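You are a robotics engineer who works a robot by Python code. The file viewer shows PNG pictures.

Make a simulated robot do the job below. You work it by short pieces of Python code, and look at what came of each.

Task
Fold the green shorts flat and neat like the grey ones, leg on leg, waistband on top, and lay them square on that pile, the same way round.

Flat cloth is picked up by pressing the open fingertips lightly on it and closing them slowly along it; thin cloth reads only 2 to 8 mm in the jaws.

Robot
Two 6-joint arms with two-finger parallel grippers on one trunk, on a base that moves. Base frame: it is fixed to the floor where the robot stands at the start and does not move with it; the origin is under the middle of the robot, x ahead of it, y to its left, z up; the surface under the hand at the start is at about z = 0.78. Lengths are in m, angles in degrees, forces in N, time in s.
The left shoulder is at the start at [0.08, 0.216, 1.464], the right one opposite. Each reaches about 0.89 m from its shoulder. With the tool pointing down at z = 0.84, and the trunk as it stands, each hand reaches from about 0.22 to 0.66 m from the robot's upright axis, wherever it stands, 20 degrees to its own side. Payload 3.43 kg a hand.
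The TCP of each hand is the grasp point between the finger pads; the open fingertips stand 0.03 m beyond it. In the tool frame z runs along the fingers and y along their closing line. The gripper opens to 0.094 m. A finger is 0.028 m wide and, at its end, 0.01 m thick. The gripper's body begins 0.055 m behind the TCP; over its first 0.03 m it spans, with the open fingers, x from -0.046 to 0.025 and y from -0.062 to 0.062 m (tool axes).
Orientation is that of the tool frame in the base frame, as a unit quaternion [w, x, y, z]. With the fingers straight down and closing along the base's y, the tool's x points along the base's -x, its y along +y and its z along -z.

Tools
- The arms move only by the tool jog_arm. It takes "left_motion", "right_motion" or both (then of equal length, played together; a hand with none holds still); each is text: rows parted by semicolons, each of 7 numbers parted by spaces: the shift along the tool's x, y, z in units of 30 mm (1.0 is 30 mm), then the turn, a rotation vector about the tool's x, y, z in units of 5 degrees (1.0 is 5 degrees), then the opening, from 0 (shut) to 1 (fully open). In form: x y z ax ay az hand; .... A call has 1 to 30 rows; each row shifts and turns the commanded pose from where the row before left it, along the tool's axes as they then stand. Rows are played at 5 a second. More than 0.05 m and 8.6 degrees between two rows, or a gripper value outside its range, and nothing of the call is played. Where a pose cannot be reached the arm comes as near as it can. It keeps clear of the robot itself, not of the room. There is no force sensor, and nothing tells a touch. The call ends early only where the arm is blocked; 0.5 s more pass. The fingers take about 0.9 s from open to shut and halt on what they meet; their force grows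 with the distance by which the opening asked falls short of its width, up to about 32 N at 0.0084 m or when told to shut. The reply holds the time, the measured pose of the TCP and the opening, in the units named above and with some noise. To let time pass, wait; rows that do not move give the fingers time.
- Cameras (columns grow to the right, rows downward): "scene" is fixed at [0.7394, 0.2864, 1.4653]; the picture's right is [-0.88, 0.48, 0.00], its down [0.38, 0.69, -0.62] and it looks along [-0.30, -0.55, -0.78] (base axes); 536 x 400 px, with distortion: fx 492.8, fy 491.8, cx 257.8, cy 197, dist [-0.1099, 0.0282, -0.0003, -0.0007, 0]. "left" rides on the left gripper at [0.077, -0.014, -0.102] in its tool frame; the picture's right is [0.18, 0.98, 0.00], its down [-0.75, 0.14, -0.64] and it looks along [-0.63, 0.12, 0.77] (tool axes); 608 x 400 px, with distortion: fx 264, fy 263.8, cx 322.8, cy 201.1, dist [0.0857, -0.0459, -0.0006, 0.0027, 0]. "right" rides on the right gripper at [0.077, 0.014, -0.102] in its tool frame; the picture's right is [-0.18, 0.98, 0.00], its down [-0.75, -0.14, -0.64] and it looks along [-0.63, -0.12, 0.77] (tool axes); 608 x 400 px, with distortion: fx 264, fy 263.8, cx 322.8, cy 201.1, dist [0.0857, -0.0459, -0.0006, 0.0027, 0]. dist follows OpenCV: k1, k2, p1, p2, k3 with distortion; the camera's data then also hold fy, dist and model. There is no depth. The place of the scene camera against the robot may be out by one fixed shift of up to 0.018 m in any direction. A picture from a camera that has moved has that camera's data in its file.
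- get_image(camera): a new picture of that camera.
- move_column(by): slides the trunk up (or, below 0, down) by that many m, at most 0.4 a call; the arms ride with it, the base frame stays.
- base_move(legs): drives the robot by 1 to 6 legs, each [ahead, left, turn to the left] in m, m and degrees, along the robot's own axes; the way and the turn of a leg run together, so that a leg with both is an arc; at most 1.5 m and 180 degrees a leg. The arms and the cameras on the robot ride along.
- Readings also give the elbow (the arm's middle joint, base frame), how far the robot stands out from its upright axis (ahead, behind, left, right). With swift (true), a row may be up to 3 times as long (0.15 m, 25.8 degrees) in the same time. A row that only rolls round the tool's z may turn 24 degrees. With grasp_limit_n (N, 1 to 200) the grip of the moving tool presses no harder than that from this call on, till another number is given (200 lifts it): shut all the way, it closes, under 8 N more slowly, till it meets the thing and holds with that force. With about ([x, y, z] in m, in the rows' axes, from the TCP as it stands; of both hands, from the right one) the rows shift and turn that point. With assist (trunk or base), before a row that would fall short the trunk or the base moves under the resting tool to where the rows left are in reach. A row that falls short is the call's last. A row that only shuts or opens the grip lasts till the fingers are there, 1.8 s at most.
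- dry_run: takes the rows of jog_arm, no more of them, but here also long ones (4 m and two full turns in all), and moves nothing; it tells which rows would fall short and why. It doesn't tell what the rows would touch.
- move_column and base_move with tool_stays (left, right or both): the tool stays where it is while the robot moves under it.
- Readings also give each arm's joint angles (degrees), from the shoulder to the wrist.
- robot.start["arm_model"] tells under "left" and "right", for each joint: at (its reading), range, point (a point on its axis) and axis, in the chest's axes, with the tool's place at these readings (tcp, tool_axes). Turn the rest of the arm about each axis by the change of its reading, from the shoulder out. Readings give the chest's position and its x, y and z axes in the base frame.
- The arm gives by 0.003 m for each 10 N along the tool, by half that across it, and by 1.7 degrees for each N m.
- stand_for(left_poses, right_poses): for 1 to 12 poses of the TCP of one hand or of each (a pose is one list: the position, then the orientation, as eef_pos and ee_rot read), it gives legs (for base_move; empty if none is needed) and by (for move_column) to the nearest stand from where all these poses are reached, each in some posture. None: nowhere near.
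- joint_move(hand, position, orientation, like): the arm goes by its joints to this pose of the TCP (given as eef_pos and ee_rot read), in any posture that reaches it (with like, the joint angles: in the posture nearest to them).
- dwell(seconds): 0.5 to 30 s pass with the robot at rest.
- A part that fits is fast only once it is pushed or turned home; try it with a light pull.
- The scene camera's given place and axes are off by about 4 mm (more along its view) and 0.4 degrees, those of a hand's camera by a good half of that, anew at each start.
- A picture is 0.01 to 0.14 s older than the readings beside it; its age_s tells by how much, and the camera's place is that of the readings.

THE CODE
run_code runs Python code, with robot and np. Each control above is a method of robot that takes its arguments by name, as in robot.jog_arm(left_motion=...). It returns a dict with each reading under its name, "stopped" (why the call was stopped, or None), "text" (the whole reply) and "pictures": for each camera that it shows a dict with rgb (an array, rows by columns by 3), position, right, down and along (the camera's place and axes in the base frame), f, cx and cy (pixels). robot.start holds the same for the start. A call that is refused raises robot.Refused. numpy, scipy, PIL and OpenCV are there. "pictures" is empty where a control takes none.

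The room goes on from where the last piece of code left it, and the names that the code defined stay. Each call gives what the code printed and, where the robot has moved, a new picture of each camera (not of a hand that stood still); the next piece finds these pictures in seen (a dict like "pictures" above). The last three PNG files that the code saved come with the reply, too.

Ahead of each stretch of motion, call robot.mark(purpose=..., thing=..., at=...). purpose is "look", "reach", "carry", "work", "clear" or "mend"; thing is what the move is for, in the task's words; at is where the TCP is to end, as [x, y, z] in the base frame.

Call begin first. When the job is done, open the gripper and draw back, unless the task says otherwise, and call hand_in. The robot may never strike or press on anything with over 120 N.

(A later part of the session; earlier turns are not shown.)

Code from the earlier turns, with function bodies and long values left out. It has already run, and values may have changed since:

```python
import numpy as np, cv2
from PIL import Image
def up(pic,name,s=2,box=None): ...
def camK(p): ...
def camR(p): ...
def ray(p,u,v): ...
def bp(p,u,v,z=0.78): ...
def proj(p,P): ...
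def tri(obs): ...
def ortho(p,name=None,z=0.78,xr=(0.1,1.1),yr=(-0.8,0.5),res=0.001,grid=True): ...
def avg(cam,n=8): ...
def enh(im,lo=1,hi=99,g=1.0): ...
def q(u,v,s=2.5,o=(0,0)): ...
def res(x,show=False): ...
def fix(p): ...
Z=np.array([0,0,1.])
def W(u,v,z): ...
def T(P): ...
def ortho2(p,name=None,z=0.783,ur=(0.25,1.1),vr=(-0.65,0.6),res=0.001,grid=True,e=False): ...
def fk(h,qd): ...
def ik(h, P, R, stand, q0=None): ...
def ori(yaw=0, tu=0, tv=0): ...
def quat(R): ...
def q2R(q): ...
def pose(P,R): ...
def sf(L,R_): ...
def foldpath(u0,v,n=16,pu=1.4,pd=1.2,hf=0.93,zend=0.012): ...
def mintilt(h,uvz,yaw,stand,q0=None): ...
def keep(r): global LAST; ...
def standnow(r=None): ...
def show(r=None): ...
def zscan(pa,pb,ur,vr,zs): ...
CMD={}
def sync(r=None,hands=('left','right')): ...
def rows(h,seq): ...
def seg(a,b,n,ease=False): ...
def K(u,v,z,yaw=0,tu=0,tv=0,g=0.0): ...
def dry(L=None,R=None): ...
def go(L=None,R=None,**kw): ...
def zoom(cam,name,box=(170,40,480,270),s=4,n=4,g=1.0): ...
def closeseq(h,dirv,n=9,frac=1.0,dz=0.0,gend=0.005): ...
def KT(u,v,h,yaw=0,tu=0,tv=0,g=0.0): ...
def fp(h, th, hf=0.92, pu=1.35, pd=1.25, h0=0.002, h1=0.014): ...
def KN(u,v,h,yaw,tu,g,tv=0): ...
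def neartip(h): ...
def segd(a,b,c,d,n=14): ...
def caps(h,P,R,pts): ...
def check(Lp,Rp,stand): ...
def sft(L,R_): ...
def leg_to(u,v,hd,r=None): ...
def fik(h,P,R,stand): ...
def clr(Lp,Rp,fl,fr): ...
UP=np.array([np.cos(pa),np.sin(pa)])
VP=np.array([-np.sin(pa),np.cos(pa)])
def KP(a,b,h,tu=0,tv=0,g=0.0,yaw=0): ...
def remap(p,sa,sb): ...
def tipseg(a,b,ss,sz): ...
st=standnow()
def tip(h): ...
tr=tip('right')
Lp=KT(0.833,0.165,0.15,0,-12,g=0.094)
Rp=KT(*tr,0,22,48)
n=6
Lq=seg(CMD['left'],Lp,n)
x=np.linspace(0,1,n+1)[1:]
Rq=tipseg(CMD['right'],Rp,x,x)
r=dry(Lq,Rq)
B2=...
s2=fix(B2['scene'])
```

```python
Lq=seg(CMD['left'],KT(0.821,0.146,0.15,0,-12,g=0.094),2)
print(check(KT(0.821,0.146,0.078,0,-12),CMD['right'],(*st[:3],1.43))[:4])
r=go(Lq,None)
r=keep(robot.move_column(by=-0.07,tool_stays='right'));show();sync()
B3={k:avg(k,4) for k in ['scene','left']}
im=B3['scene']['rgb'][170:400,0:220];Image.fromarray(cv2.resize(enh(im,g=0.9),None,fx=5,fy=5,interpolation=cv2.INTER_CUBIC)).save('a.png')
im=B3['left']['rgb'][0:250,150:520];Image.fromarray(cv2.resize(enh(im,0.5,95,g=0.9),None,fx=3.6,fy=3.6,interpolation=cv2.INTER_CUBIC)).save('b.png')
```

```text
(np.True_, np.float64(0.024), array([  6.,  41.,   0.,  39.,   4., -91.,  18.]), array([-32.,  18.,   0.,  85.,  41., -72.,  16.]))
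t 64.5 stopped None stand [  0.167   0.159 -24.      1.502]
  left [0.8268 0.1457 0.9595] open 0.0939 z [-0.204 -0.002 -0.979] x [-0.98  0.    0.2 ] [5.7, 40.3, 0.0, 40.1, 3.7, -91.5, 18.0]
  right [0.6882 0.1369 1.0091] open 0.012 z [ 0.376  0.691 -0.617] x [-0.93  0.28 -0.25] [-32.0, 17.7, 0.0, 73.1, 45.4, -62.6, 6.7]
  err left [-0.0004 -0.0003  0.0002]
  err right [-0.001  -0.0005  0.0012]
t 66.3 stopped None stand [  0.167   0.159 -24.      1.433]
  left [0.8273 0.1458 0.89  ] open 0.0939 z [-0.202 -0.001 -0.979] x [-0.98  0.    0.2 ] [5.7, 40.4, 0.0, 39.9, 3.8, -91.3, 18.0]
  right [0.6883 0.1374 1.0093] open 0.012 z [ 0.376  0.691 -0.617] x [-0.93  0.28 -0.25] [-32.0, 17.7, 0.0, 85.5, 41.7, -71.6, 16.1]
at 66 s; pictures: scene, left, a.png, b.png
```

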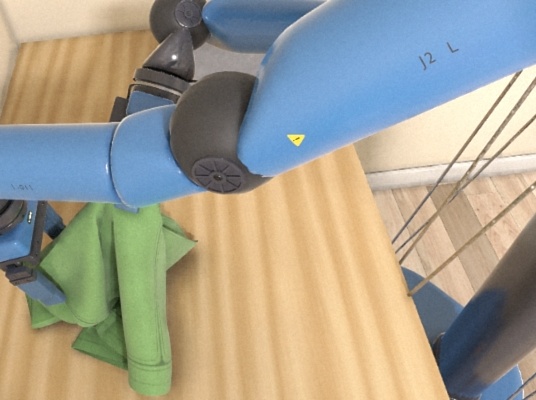

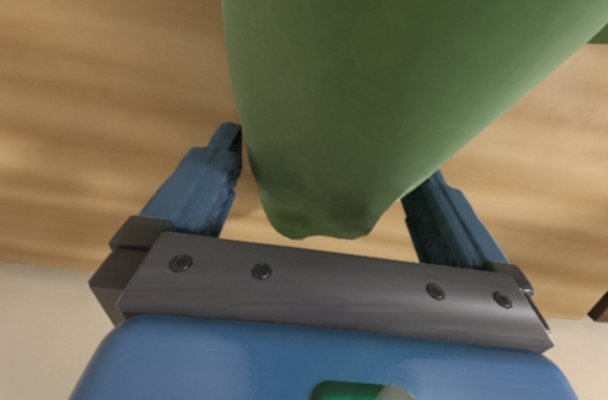

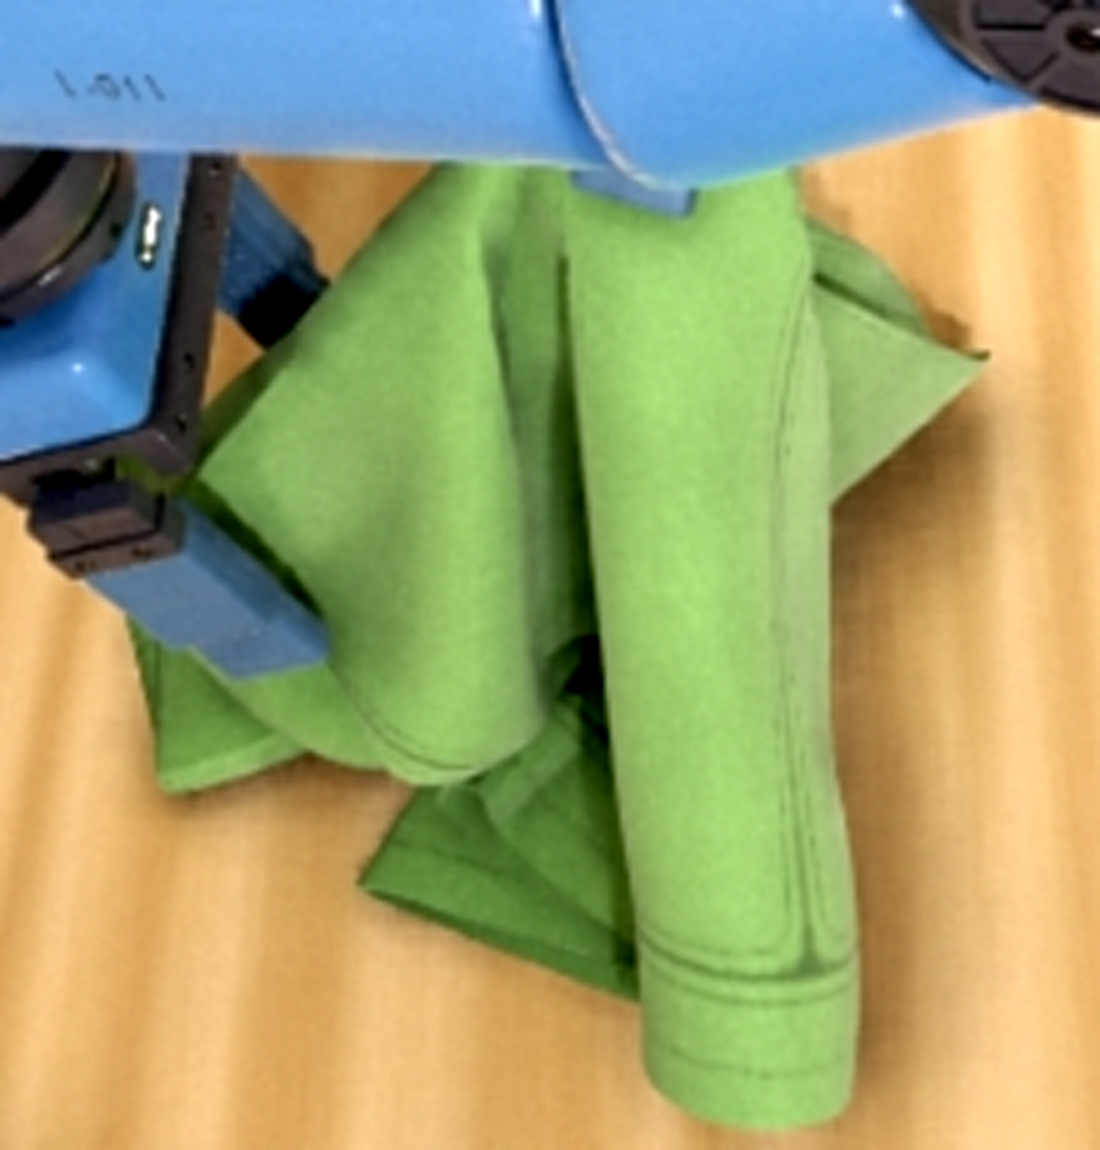

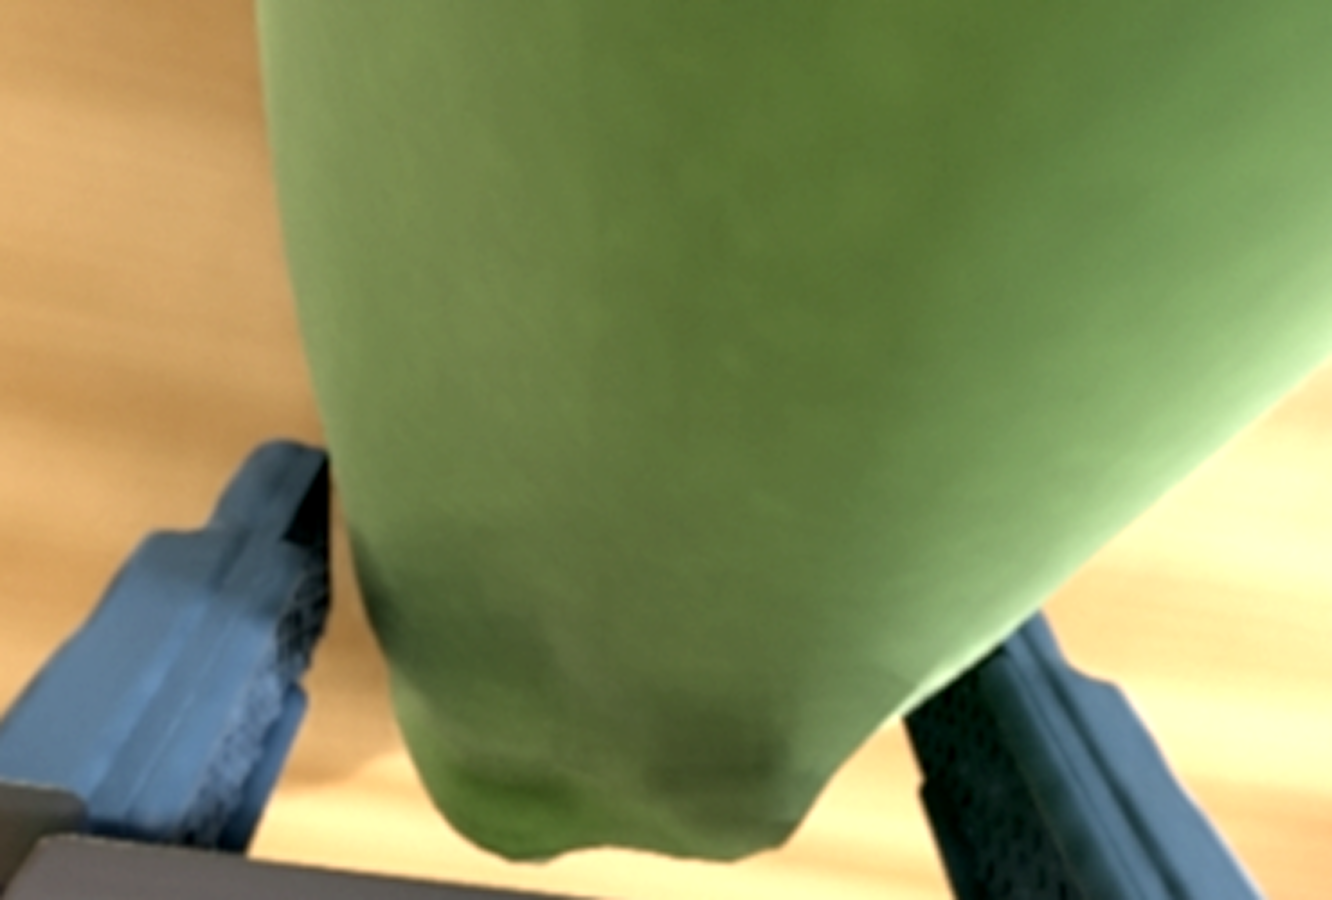

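```python
P,R,_=CMD['left'];P=P-Z*0.006
Lq=[(P,R,0.094)]+[(P,R,g) for g in np.linspace(0.094,0.014,11)[1:]]+[(P,R,0.0),(P,R,0.0)]
go(Lq,None,grasp_limit_n=14)
B3={k:avg(k,3) for k in ['scene','left']}
im=B3['scene']['rgb'][170:400,0:220];Image.fromarray(cv2.resize(enh(im,g=0.9),None,fx=5,fy=5,interpolation=cv2.INTER_CUBIC)).save('a.png')
im=B3['left']['rgb'][0:250,150:520];Image.fromarray(cv2.resize(enh(im,0.5,95,g=0.9),None,fx=3.6,fy=3.6,interpolation=cv2.INTER_CUBIC)).save('b.png')
```

```text
t 73.0 stopped None stand [  0.167   0.159 -24.      1.433]
  left [0.8267 0.1456 0.8841] open 0.018 z [-0.204 -0.001 -0.979] x [-0.98  0.    0.2 ] [5.7, 40.8, 0.0, 37.9, 3.8, -89.9, 17.9]
  right [0.6884 0.1374 1.0088] open 0.012 z [ 0.376  0.691 -0.617] x [-0.93  0.28 -0.25] [-32.0, 17.7, 0.0, 85.4, 41.8, -71.6, 16.0]
  err left [-0.0007 -0.0001  0.0001]
  err right [ 0.0001  0.     -0.0005]
at 73 s; pictures: scene, left, a.png, b.png
```

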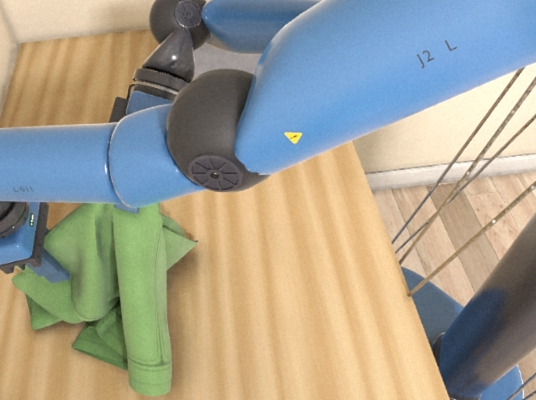

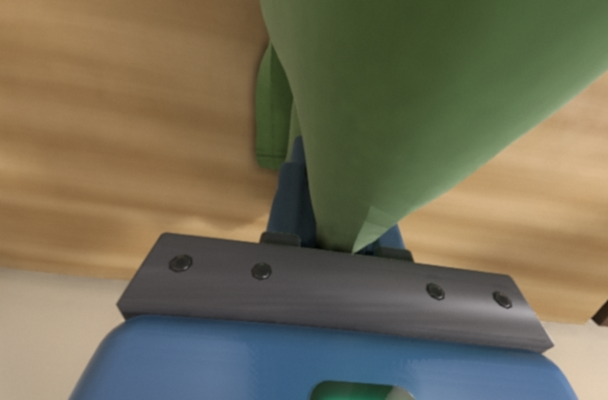

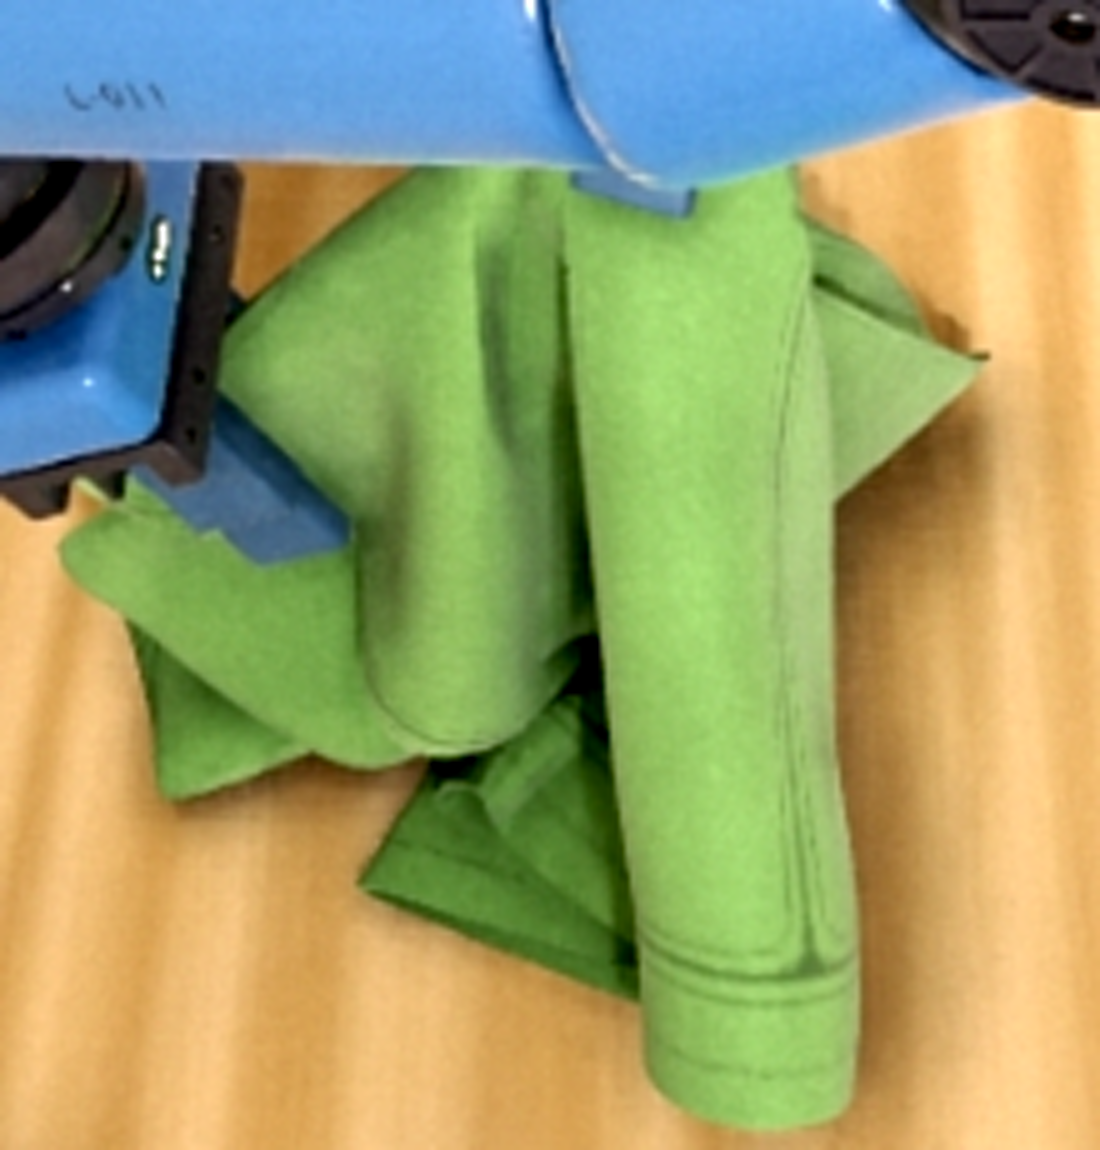

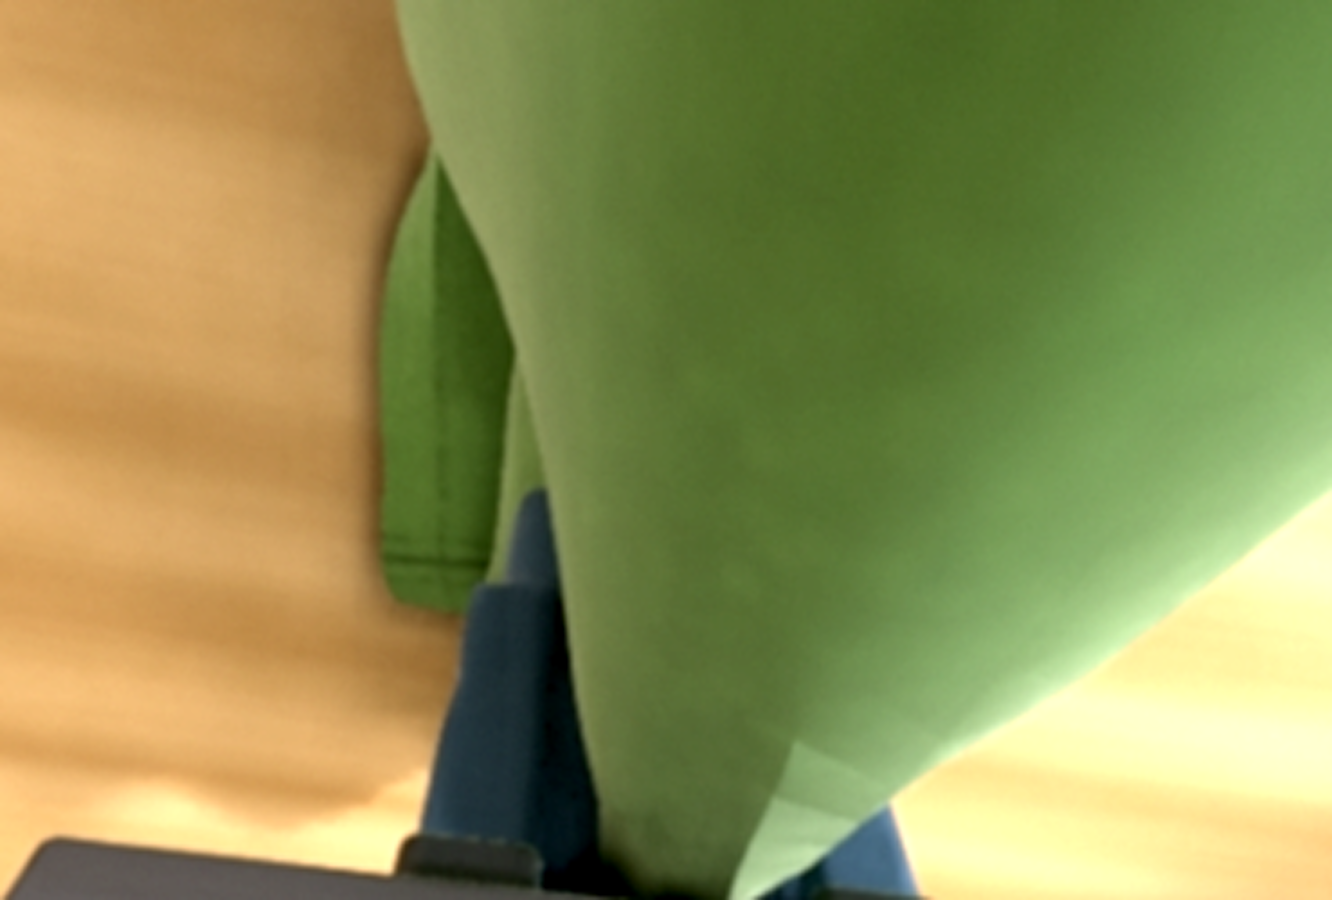

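```python
st=standnow();tl=tip('left');tr=tip('right');d=tl-tr;rad=np.hypot(d[0],d[2]);a0=np.degrees(np.arctan2(d[2],d[0]));print(rad,a0)
Lq=[];Rq=[];n=10
for i in range(1,n+1):
    s=i/n;s=0.5*s+0.5*(3*s*s-2*s**3);a=np.radians(a0+(-7-a0)*s)
    Lq.append(KT(tr[0]+rad*np.cos(a),tl[1]+(0.158-tl[1])*s,tr[2]+rad*np.sin(a),0,-12+32*s))
    Rq.append(KT(*tr,0,22-4*s,48-14*s))
print([(bool(c[0]),float(c[1]),float(c[2][5])) for c in [check(a,b,st) for a,b in zip(Lq,Rq)]])
r=dry(Lq,Rq)
if 'every row' in r['text']:
    robot.mark(purpose='mend',thing='green shorts',at=list(Lq[-1][0]))
    go(Lq,Rq)
    zoom('left','a.png',box=(150,0,520,250),s=3.5,n=2,g=0.8);zoom('right','b.png',box=(60,0,430,240),s=3.5,n=2,g=0.8)
    zoom('scene','c.png',box=(0,140,260,400),s=4,n=2,g=0.8);
```

```text
0.18262846094832672 -48.21043606640824
[(True, 0.023, -90.0), (True, 0.02, -91.0), (True, 0.017, -91.0), (True, 0.014, -92.0), (True, 0.011, -92.0), (True, 0.008, -91.0), (True, 0.006, -91.0), (True, 0.004, -91.0), (True, 0.003, -90.0), (True, 0.002, -90.0)]
every row is in reach
t 75.4 stopped None stand [  0.167   0.16  -24.      1.433]
  left [0.8704 0.1578 0.9964] open 0.0123 z [ 0.338  0.002 -0.941] x [-0.94 -0.   -0.34] [4.5, 25.5, 0.0, 83.3, -6.6, -90.1, 18.5]
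  right [0.6899 0.1427 1.0148] open 0.012 z [ 0.308  0.53  -0.79 ] x [-0.95  0.17 -0.26] [-36.3, 22.3, 0.0, 86.0, 27.2, -81.6, 20.2]
  err left [-0.0002 -0.0002 -0.0003]
  err right [-0.0004  0.0005  0.0004]
at 77 s; pictures: scene, right, left, a.png, b.png, c.png
```

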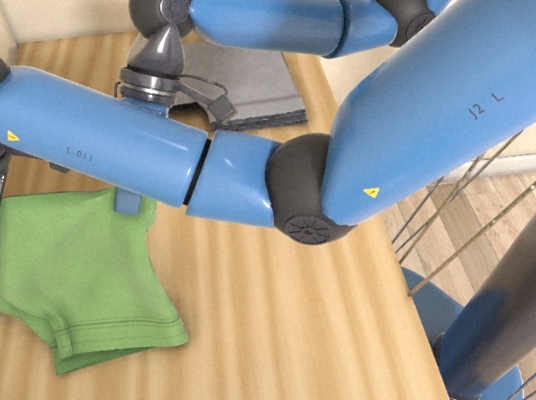

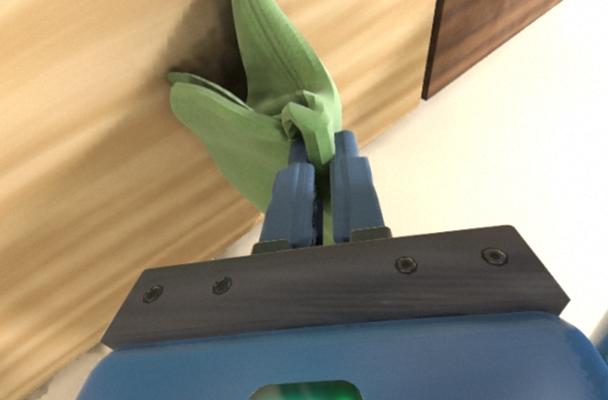

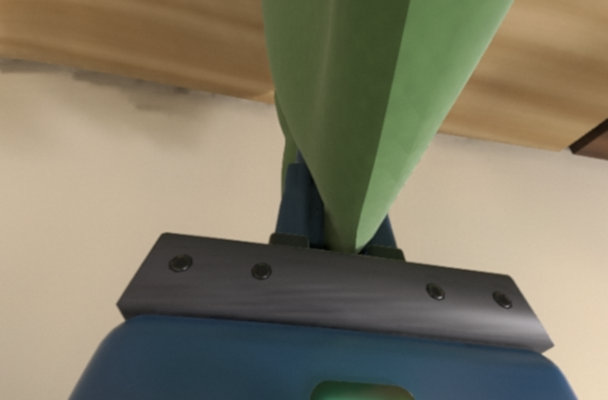

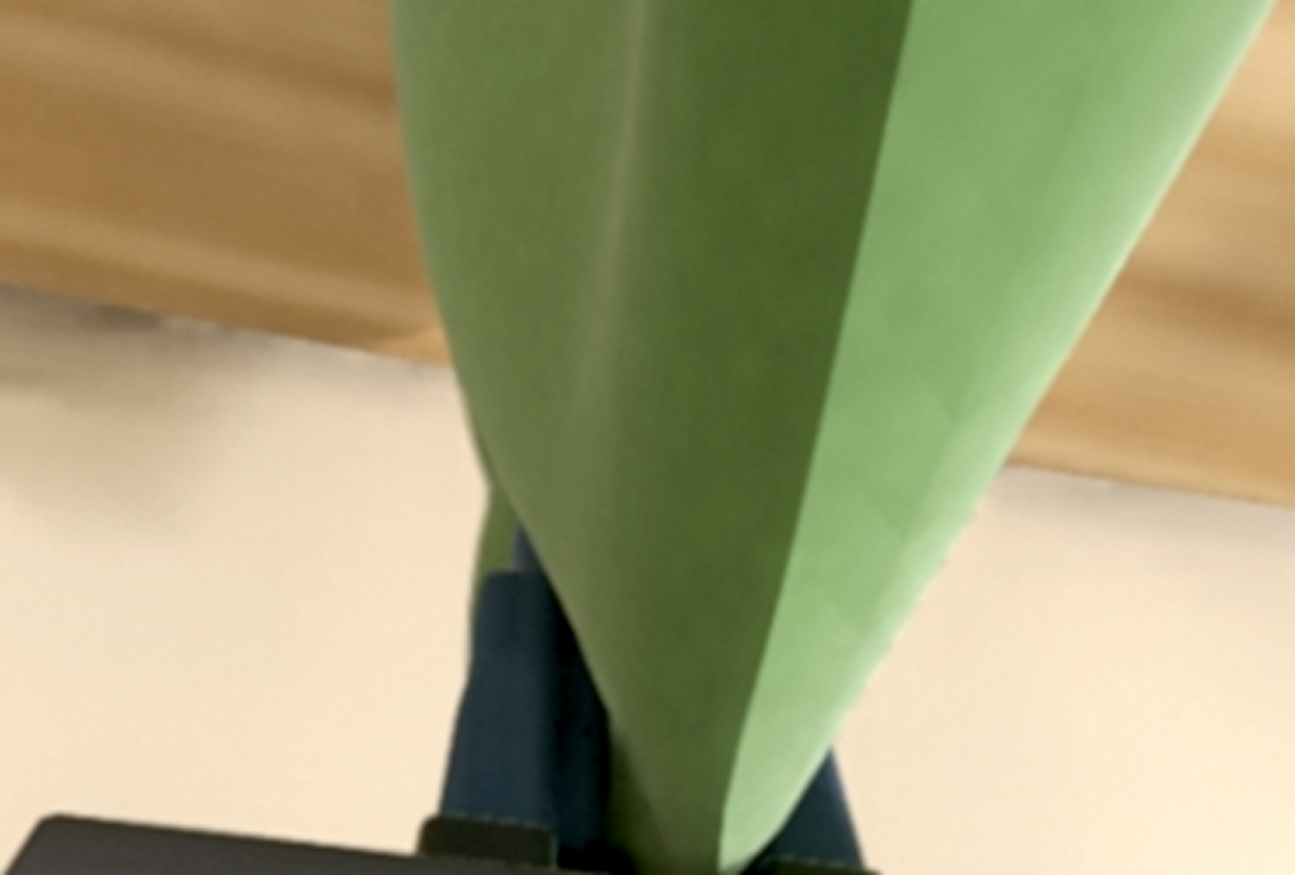

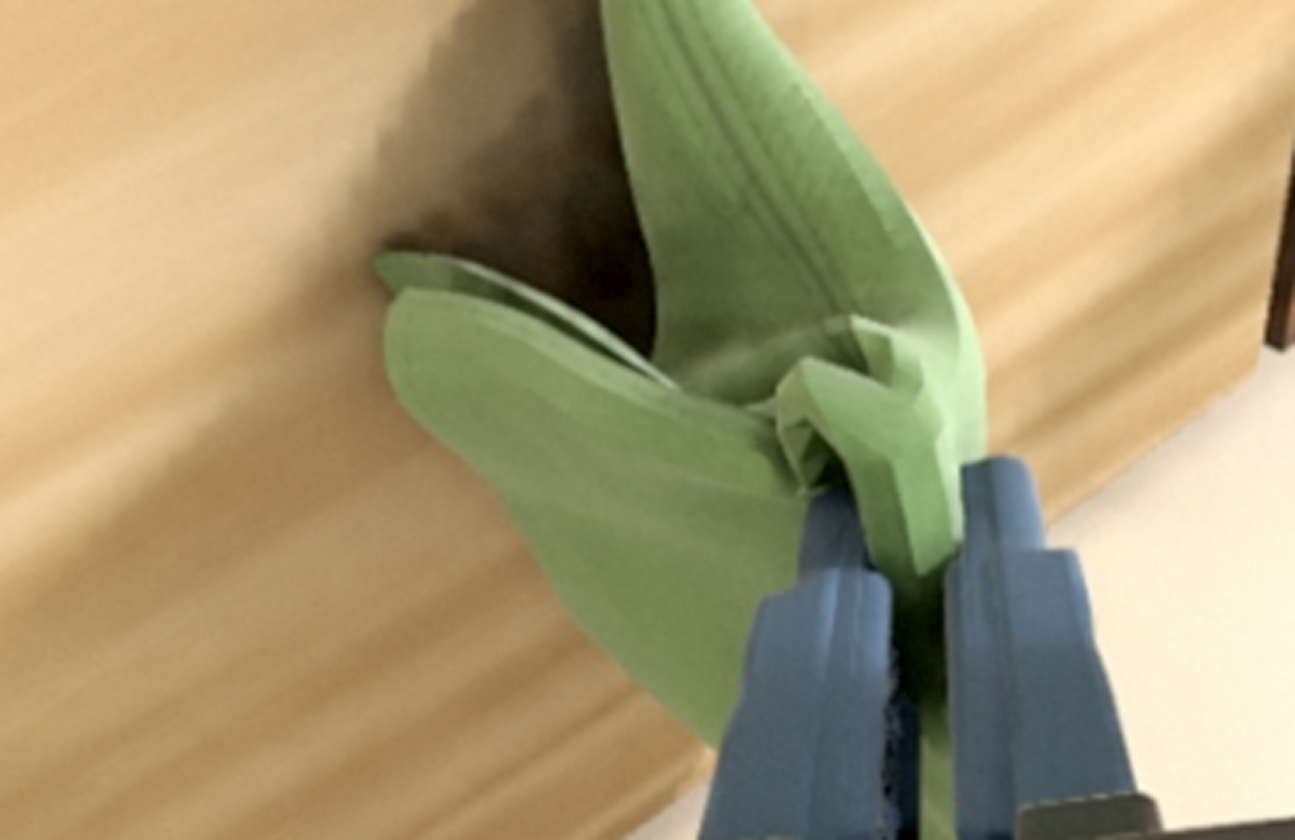

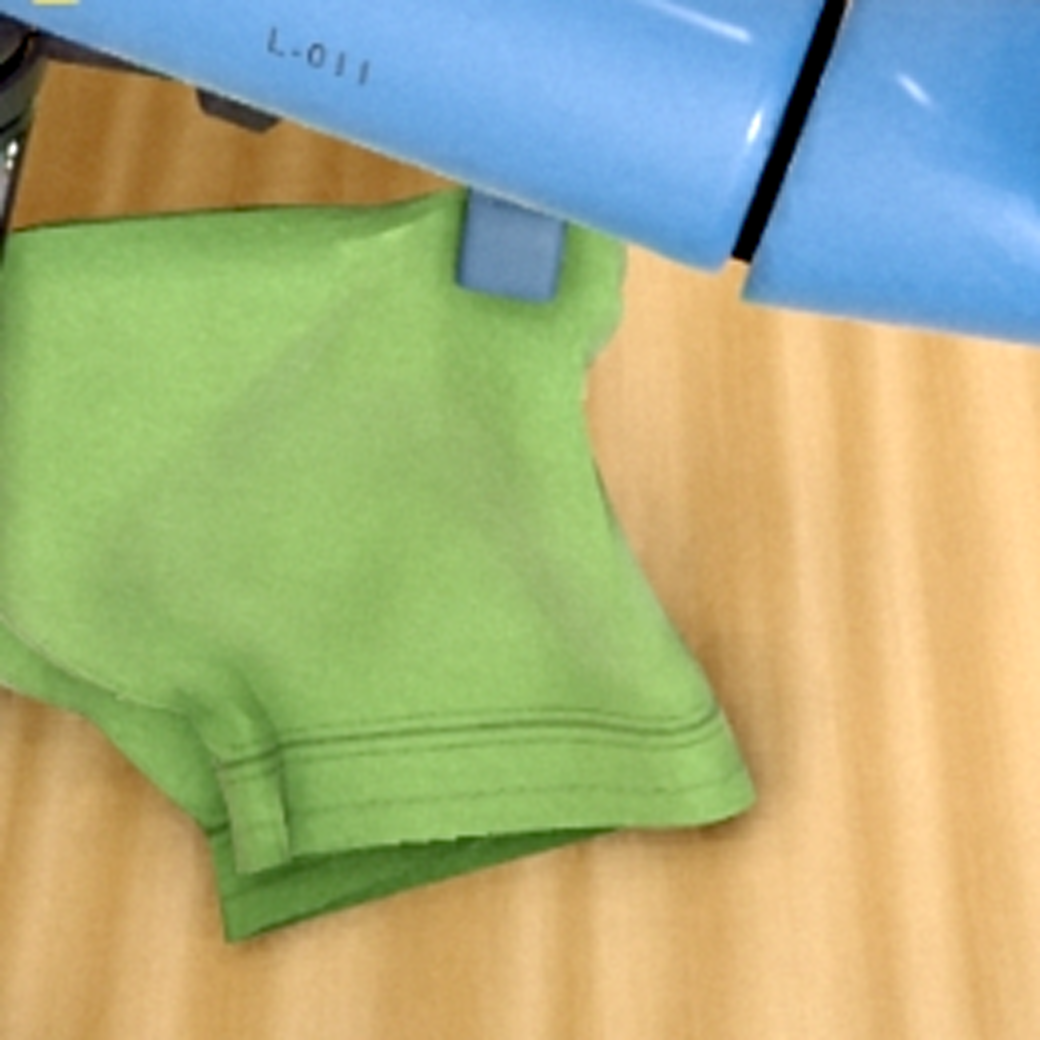

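```python
AR,AL=0.421,0.421+0.181
WP=[(-0.195,0.27,1.5),(-0.30,0.19,1.46),(-0.452,0.05,1.46)]
out=[]
for ub in [0.04,0.08,0.12,0.16]:
  for vb in [-0.18,-0.14,-0.1,-0.06,-0.02,0.02]:
    for hd in [-20,-28,-36,-44,-52]:
        tot=0;det=[]
        for k,(b,h,cz) in enumerate(WP):
            s_t=(ub,vb,hd,cz);best=None
            Ls=[(0.5*abs(tu-20)+0.6*max(0,-tv),tu,tv,KP(AL,b,h-0.02*(k<2),tu,tv)) for tu in (8,14,20) for tv in (0,-10,-20)]
            Rs=[(0.7*abs(tu)+0.1*tv,tu,tv,KP(AR,b,h,tu,tv)) for tu in (0,8,16) for tv in ((12,24,34) if k<2 else (0,8))]
            Ls=[(x,fik('left',*x[3][:2],s_t)) for x in Ls];Ls=sorted([x for x in Ls if x[1]],key=lambda x:x[0][0])[:3]
            Rs=[(x,fik('right',*x[3][:2],s_t)) for x in Rs];Rs=[x for x in Rs if x[1]]
            for cst,l,r_ in sorted([(l[0][0]+r_[0][0],l,r_) for l in Ls for r_ in Rs],key=lambda x:x[0])[:12]:
                cam=caps('right',*r_[0][3][:2],r_[1][0])[-1][0];dc=np.hypot(cam[0]-ub,cam[1]-vb)
                c=clr(l[0][3],r_[0][3],l[1],r_[1])
                if c>0.015 and dc>0.22: best=(cst,l[0][1:3],r_[0][1:3],round(c,3),round(dc,2));break
            if best is None: tot=None;break
            tot+=best[0]*(2 if k==2 else 1);det.append([best[1],best[2],float(best[3]),float(best[4])])
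        if tot is not None: out.append((round(tot,1),ub,vb,hd,det))
for o in sorted(out,key=lambda x:x[0])[:16]: print(o)
```

```text
(47.2, 0.12, -0.14, -28, [[(14, 0), (8, 34), 0.016, 0.23], [(14, 0), (8, 34), 0.016, 0.29], [(8, 0), (8, 0), 0.021, 0.36]])
(47.2, 0.12, -0.14, -36, [[(14, 0), (8, 34), 0.016, 0.23], [(14, 0), (8, 34), 0.016, 0.29], [(8, 0), (8, 0), 0.021, 0.36]])
(47.2, 0.12, -0.14, -44, [[(14, 0), (8, 34), 0.016, 0.23], [(14, 0), (8, 34), 0.016, 0.29], [(8, 0), (8, 0), 0.021, 0.36]])
(47.2, 0.12, -0.1, -36, [[(14, 0), (8, 34), 0.016, 0.25], [(14, 0), (8, 34), 0.016, 0.32], [(8, 0), (8, 0), 0.021, 0.39]])
(47.2, 0.12, -0.1, -44, [[(14, 0), (8, 34), 0.016, 0.25], [(14, 0), (8, 34), 0.016, 0.32], [(8, 0), (8, 0), 0.021, 0.39]])
(47.2, 0.12, -0.1, -52, [[(14, 0), (8, 34), 0.016, 0.25], [(14, 0), (8, 34), 0.016, 0.32], [(8, 0), (8, 0), 0.021, 0.39]])
(47.2, 0.12, -0.06, -44, [[(14, 0), (8, 34), 0.016, 0.27], [(14, 0), (8, 34), 0.016, 0.35], [(8, 0), (8, 0), 0.021, 0.42]])
(47.2, 0.12, -0.06, -52, [[(14, 0), (8, 34), 0.016, 0.27], [(14, 0), (8, 34), 0.016, 0.35], [(8, 0), (8, 0), 0.021, 0.42]])
(47.2, 0.12, -0.02, -52, [[(14, 0), (8, 34), 0.016, 0.3], [(14, 0), (8, 34), 0.016, 0.38], [(8, 0), (8, 0), 0.021, 0.46]])
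(47.2, 0.16, -0.06, -36, [[(14, 0), (8, 34), 0.016, 0.24], [(14, 0), (8, 34), 0.016, 0.33], [(8, 0), (8, 0), 0.021, 0.4]])
(47.2, 0.16, -0.06, -44, [[(14, 0), (8, 34), 0.016, 0.24], [(14, 0), (8, 34), 0.016, 0.33], [(8, 0), (8, 0), 0.021, 0.4]])
(47.2, 0.16, -0.06, -52, [[(14, 0), (8, 34), 0.016, 0.24], [(14, 0), (8, 34), 0.016, 0.33], [(8, 0), (8, 0), 0.021, 0.4]])
(47.2, 0.16, -0.02, -52, [[(14, 0), (8, 34), 0.016, 0.27], [(14, 0), (8, 34), 0.016, 0.36], [(8, 0), (8, 0), 0.021, 0.44]])
(47.6, 0.16, -0.02, -44, [[(14, 0), (8, 34), 0.016, 0.27], [(20, 0), (16, 12), 0.017, 0.31], [(8, 0), (8, 0), 0.021, 0.44]])
(59.2, 0.12, -0.02, -44, [[(14, 0), (8, 34), 0.016, 0.3], [(14, 0), (8, 34), 0.016, 0.38], [(8, -10), (8, 0), 0.023, 0.46]])
(59.2, 0.12, 0.02, -52, [[(14, 0), (8, 34), 0.016, 0.33], [(14, 0), (8, 34), 0.016, 0.42], [(8, -10), (8, 0), 0.023, 0.49]])
at 77 s; pictures: none, as the robot has not moved
```

```python
robot.mark(purpose='carry',thing='green shorts',at=list(KP(AL,-0.195,0.26,16,0)[0]))
r=keep(robot.move_column(by=0.068));show();sync()
st=standnow();ST1=(0.13,-0.08,-42,st[3])
L0=KP(AL,-0.195,0.265,17,0);R0=KP(AR,-0.195,0.285,13,30)
print(check(L0,R0,ST1)[:4])
Lp=remap(L0,ST1,st);Rp=remap(R0,ST1,st);print(T(Lp[0]),T(Rp[0]))
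x=np.linspace(0,1,17)[1:];ss=3*x**2-2*x**3
Lq=tipseg(CMD['left'],Lp,ss,ss);Rq=tipseg(CMD['right'],Rp,ss,ss)
print([(bool(c[0]),float(c[1]),float(c[2][5]),float(c[3][5])) for c in [check(a,b,st) for a,b in zip(Lq[::3],Rq[::3])]])
dry(Lq,Rq);
zoom('right','b.png',box=(60,0,430,240),s=3.5,n=1,g=0.8);zoom('scene','c.png',box=(0,100,260,400),s=3.5,n=1,g=0.8);
```

```text
t 78.1 stopped None stand [  0.167   0.159 -24.      1.5  ]
  left [0.8702 0.1583 1.0639] open 0.0123 z [ 0.338  0.002 -0.941] x [-0.94 -0.   -0.34] [4.5, 25.5, 0.0, 83.4, -6.6, -90.3, 18.5]
  right [0.6906 0.1424 1.082 ] open 0.012 z [ 0.308  0.53  -0.79 ] x [-0.95  0.17 -0.26] [-36.2, 22.4, 0.0, 85.9, 27.3, -81.6, 20.1]
(np.True_, np.float64(0.034), array([   1.,   -8.,    0.,  129.,  -12., -108.,   40.]), array([ -44.,    1.,    0.,  119.,   29., -102.,   13.]))
[0.64209369 0.23406398 1.07368914] [0.48036077 0.15386462 1.09031488]
[(True, 0.001, -91.0, -82.0), (True, 0.004, -94.0, -86.0), (True, 0.011, -100.0, -91.0), (True, 0.021, -104.0, -97.0), (True, 0.03, -107.0, -101.0), (True, 0.034, -108.0, -102.0)]
every row is in reach
at 79 s; pictures: scene, right, left, b.png, c.png
```

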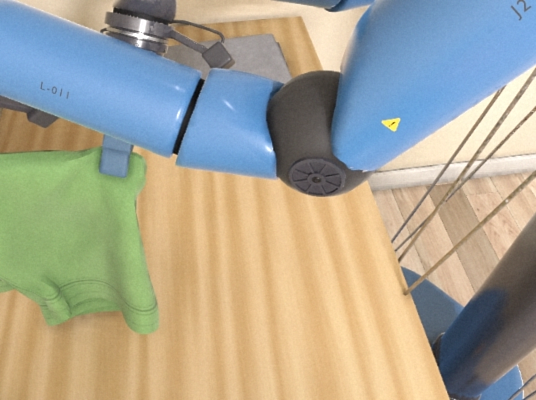

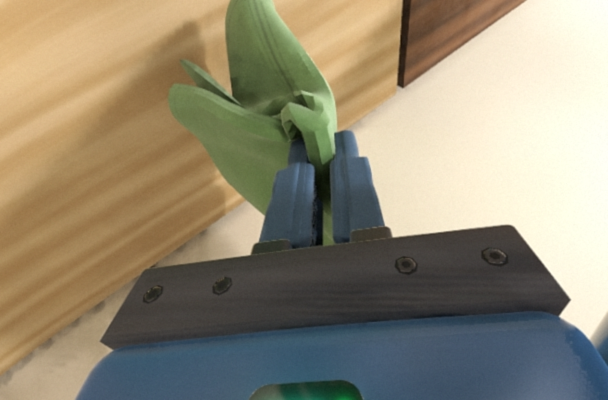

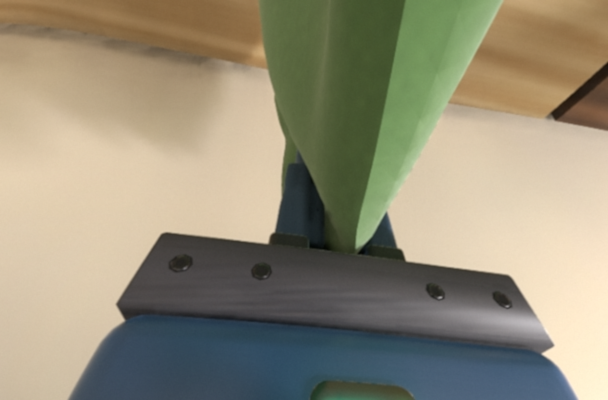

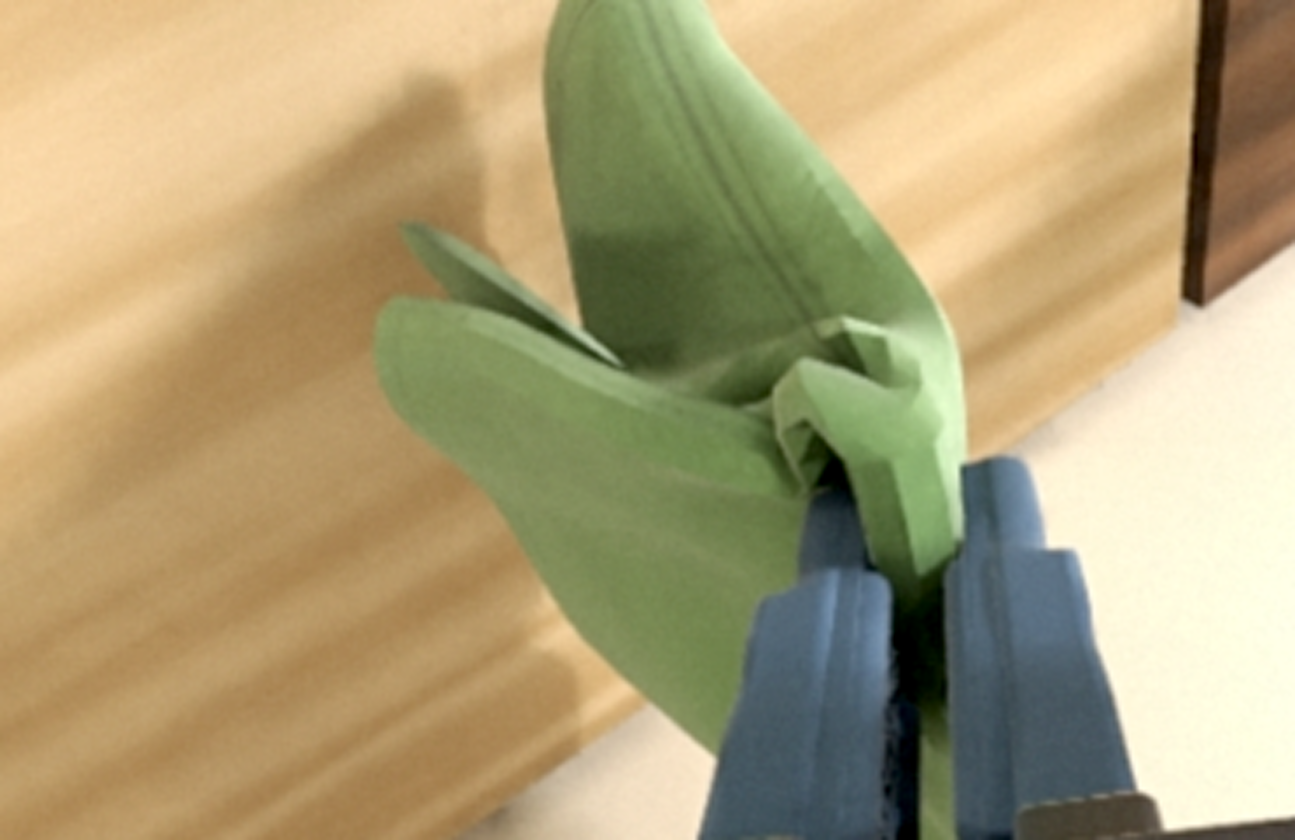

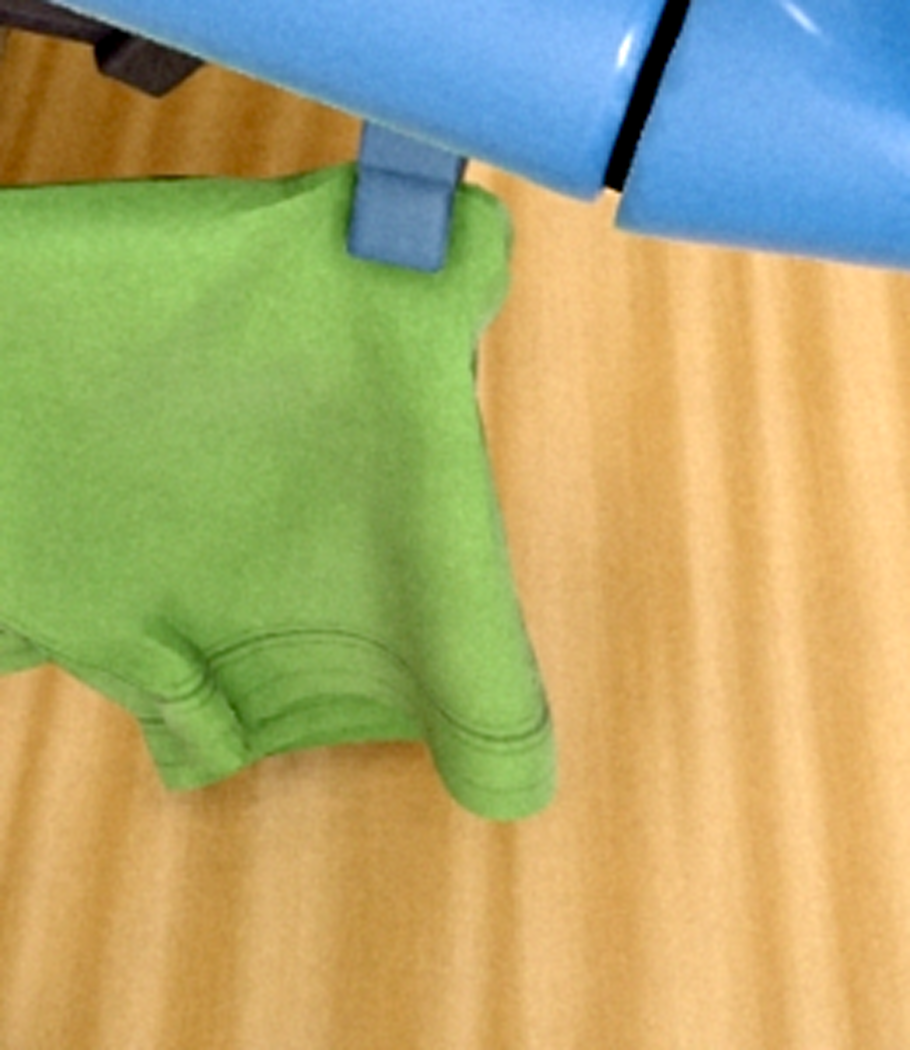

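```python
ST1=(0.125,-0.075,-42,st[3])
L0=KP(AL,-0.15,0.265,17,0);R0=KP(AR,-0.15,0.285,13,30)
print(check(L0,R0,ST1)[:4])
Lp=remap(L0,ST1,st);Rp=remap(R0,ST1,st)
x=np.linspace(0,1,19)[1:];ss=3*x**2-2*x**3
Lq=tipseg(CMD['left'],Lp,ss,ss);Rq=tipseg(CMD['right'],Rp,ss,ss)
r=dry(Lq,Rq)
if 'every row' in r['text']:
    robot.mark(purpose='carry',thing='green shorts',at=list(L0[0]))
    r=go(Lq,Rq)
    up(avg('scene',1),'a.png',2)
    print(leg_to(*ST1[:3]))
```

```text
(np.True_, np.float64(0.023), array([   8.,  -11.,    0.,  132.,  -10., -106.,   34.]), array([-51.,   1.,   0., 118.,  27., -99.,  18.]))
every row is in reach
t 85.1 stopped None stand [  0.167   0.159 -24.      1.501]
  left [0.6316 0.2727 1.0738] open 0.012 z [ 0.281  0.086 -0.956] x [-0.89 -0.36 -0.29] [8.1, -11.4, 0.0, 132.4, -9.6, -106.4, 33.7]
  right [0.4701 0.192  1.0912] open 0.0117 z [ 0.062  0.537 -0.841] x [-0.94 -0.24 -0.23] [-50.3, 1.3, 0.0, 118.3, 27.3, -99.1, 17.5]
  err left [-0.0001  0.      0.0001]
  err right [ 0.0001 -0.0005  0.0009]
[0.09255110684539605, -0.2206055708772629, -18.0]
at 85 s; pictures: scene, right, left, a.png
```

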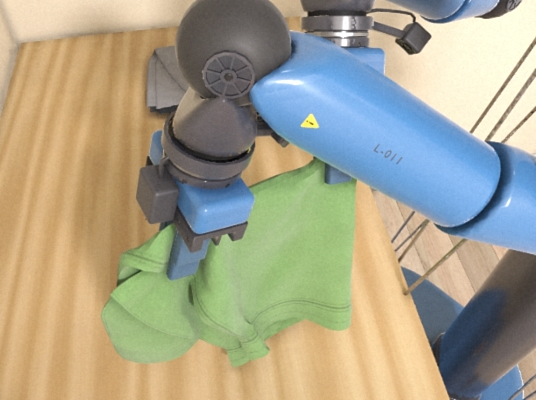

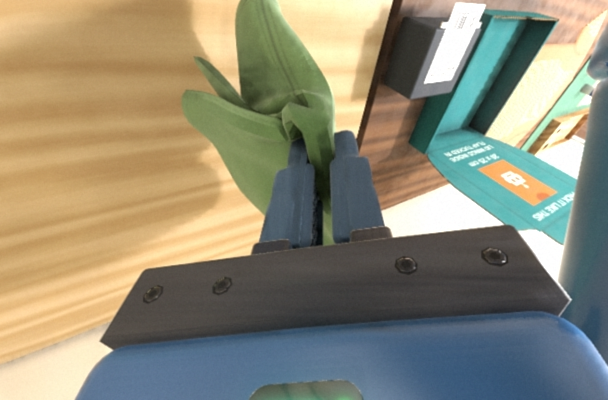

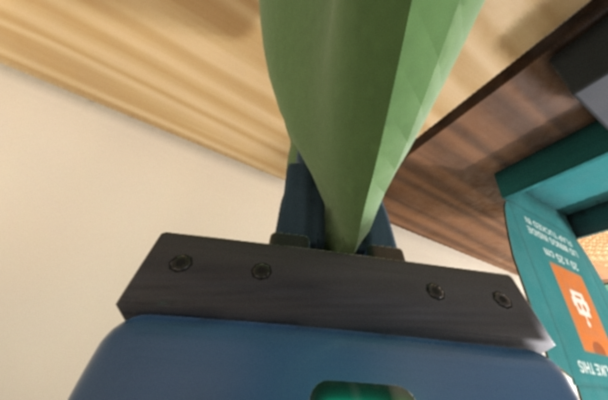

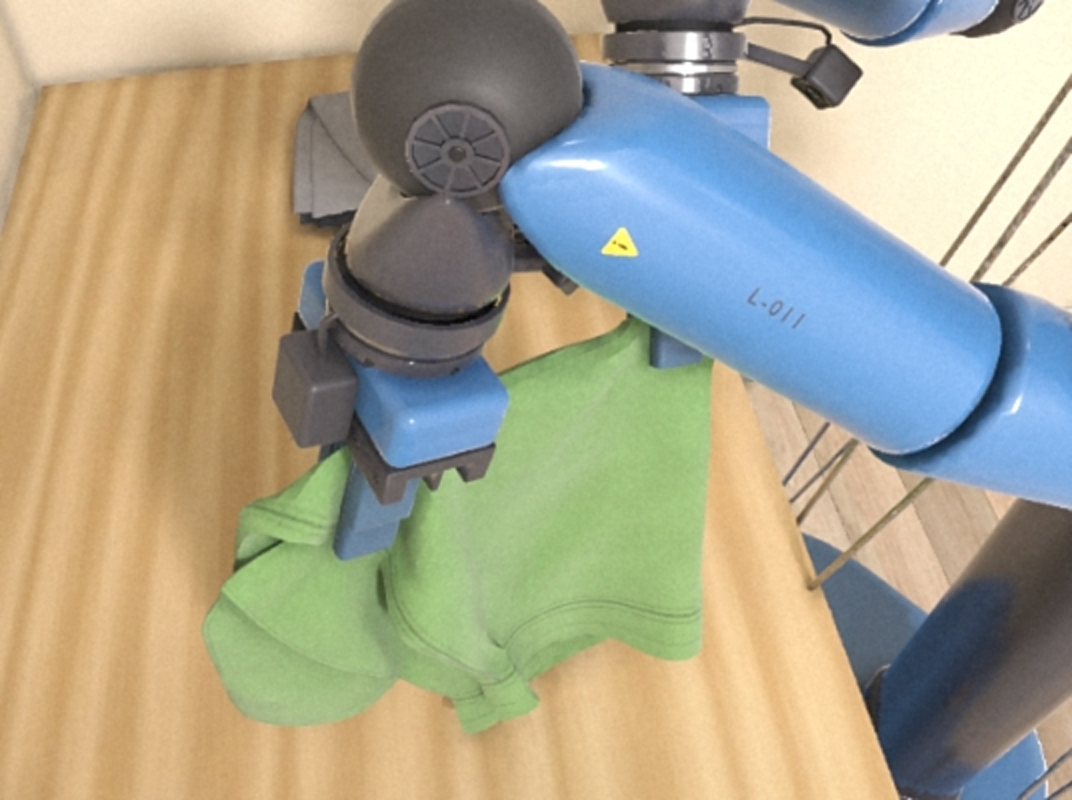

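```python
robot.mark(purpose='carry',thing='green shorts',at=list(L0[0]))
r=keep(robot.base_move(legs=[leg_to(*ST1[:3])]));show();sync()
def ptip(h):
    t=tip(h);return np.array([t[:2]@UP,t[:2]@VP,t[2]])
print(ptip('left').round(3),ptip('right').round(3))
C1={k:avg(k,1) for k in ['scene','left','right']}
up(C1['scene'],'a.png',2.5);up(C1['right'],'b.png',2)
```

```text
t 87.2 stopped None stand [  0.126  -0.076 -41.9     1.501]
  left [ 0.6041 -0.1049  1.0733] open 0.012 z [ 0.293 -0.009 -0.956] x [-0.95 -0.07 -0.29] [8.2, -11.3, 0.0, 132.4, -9.5, -106.4, 33.7]
  right [ 0.4258 -0.1313  1.0913] open 0.012 z [ 0.222  0.483 -0.847] x [-0.97  0.05 -0.22] [-50.6, 1.5, 0.0, 118.2, 26.9, -99.4, 17.8]
[ 0.605 -0.145  0.265] [ 0.424 -0.144  0.286]
at 87 s; pictures: scene, right, left, a.png, b.png
```

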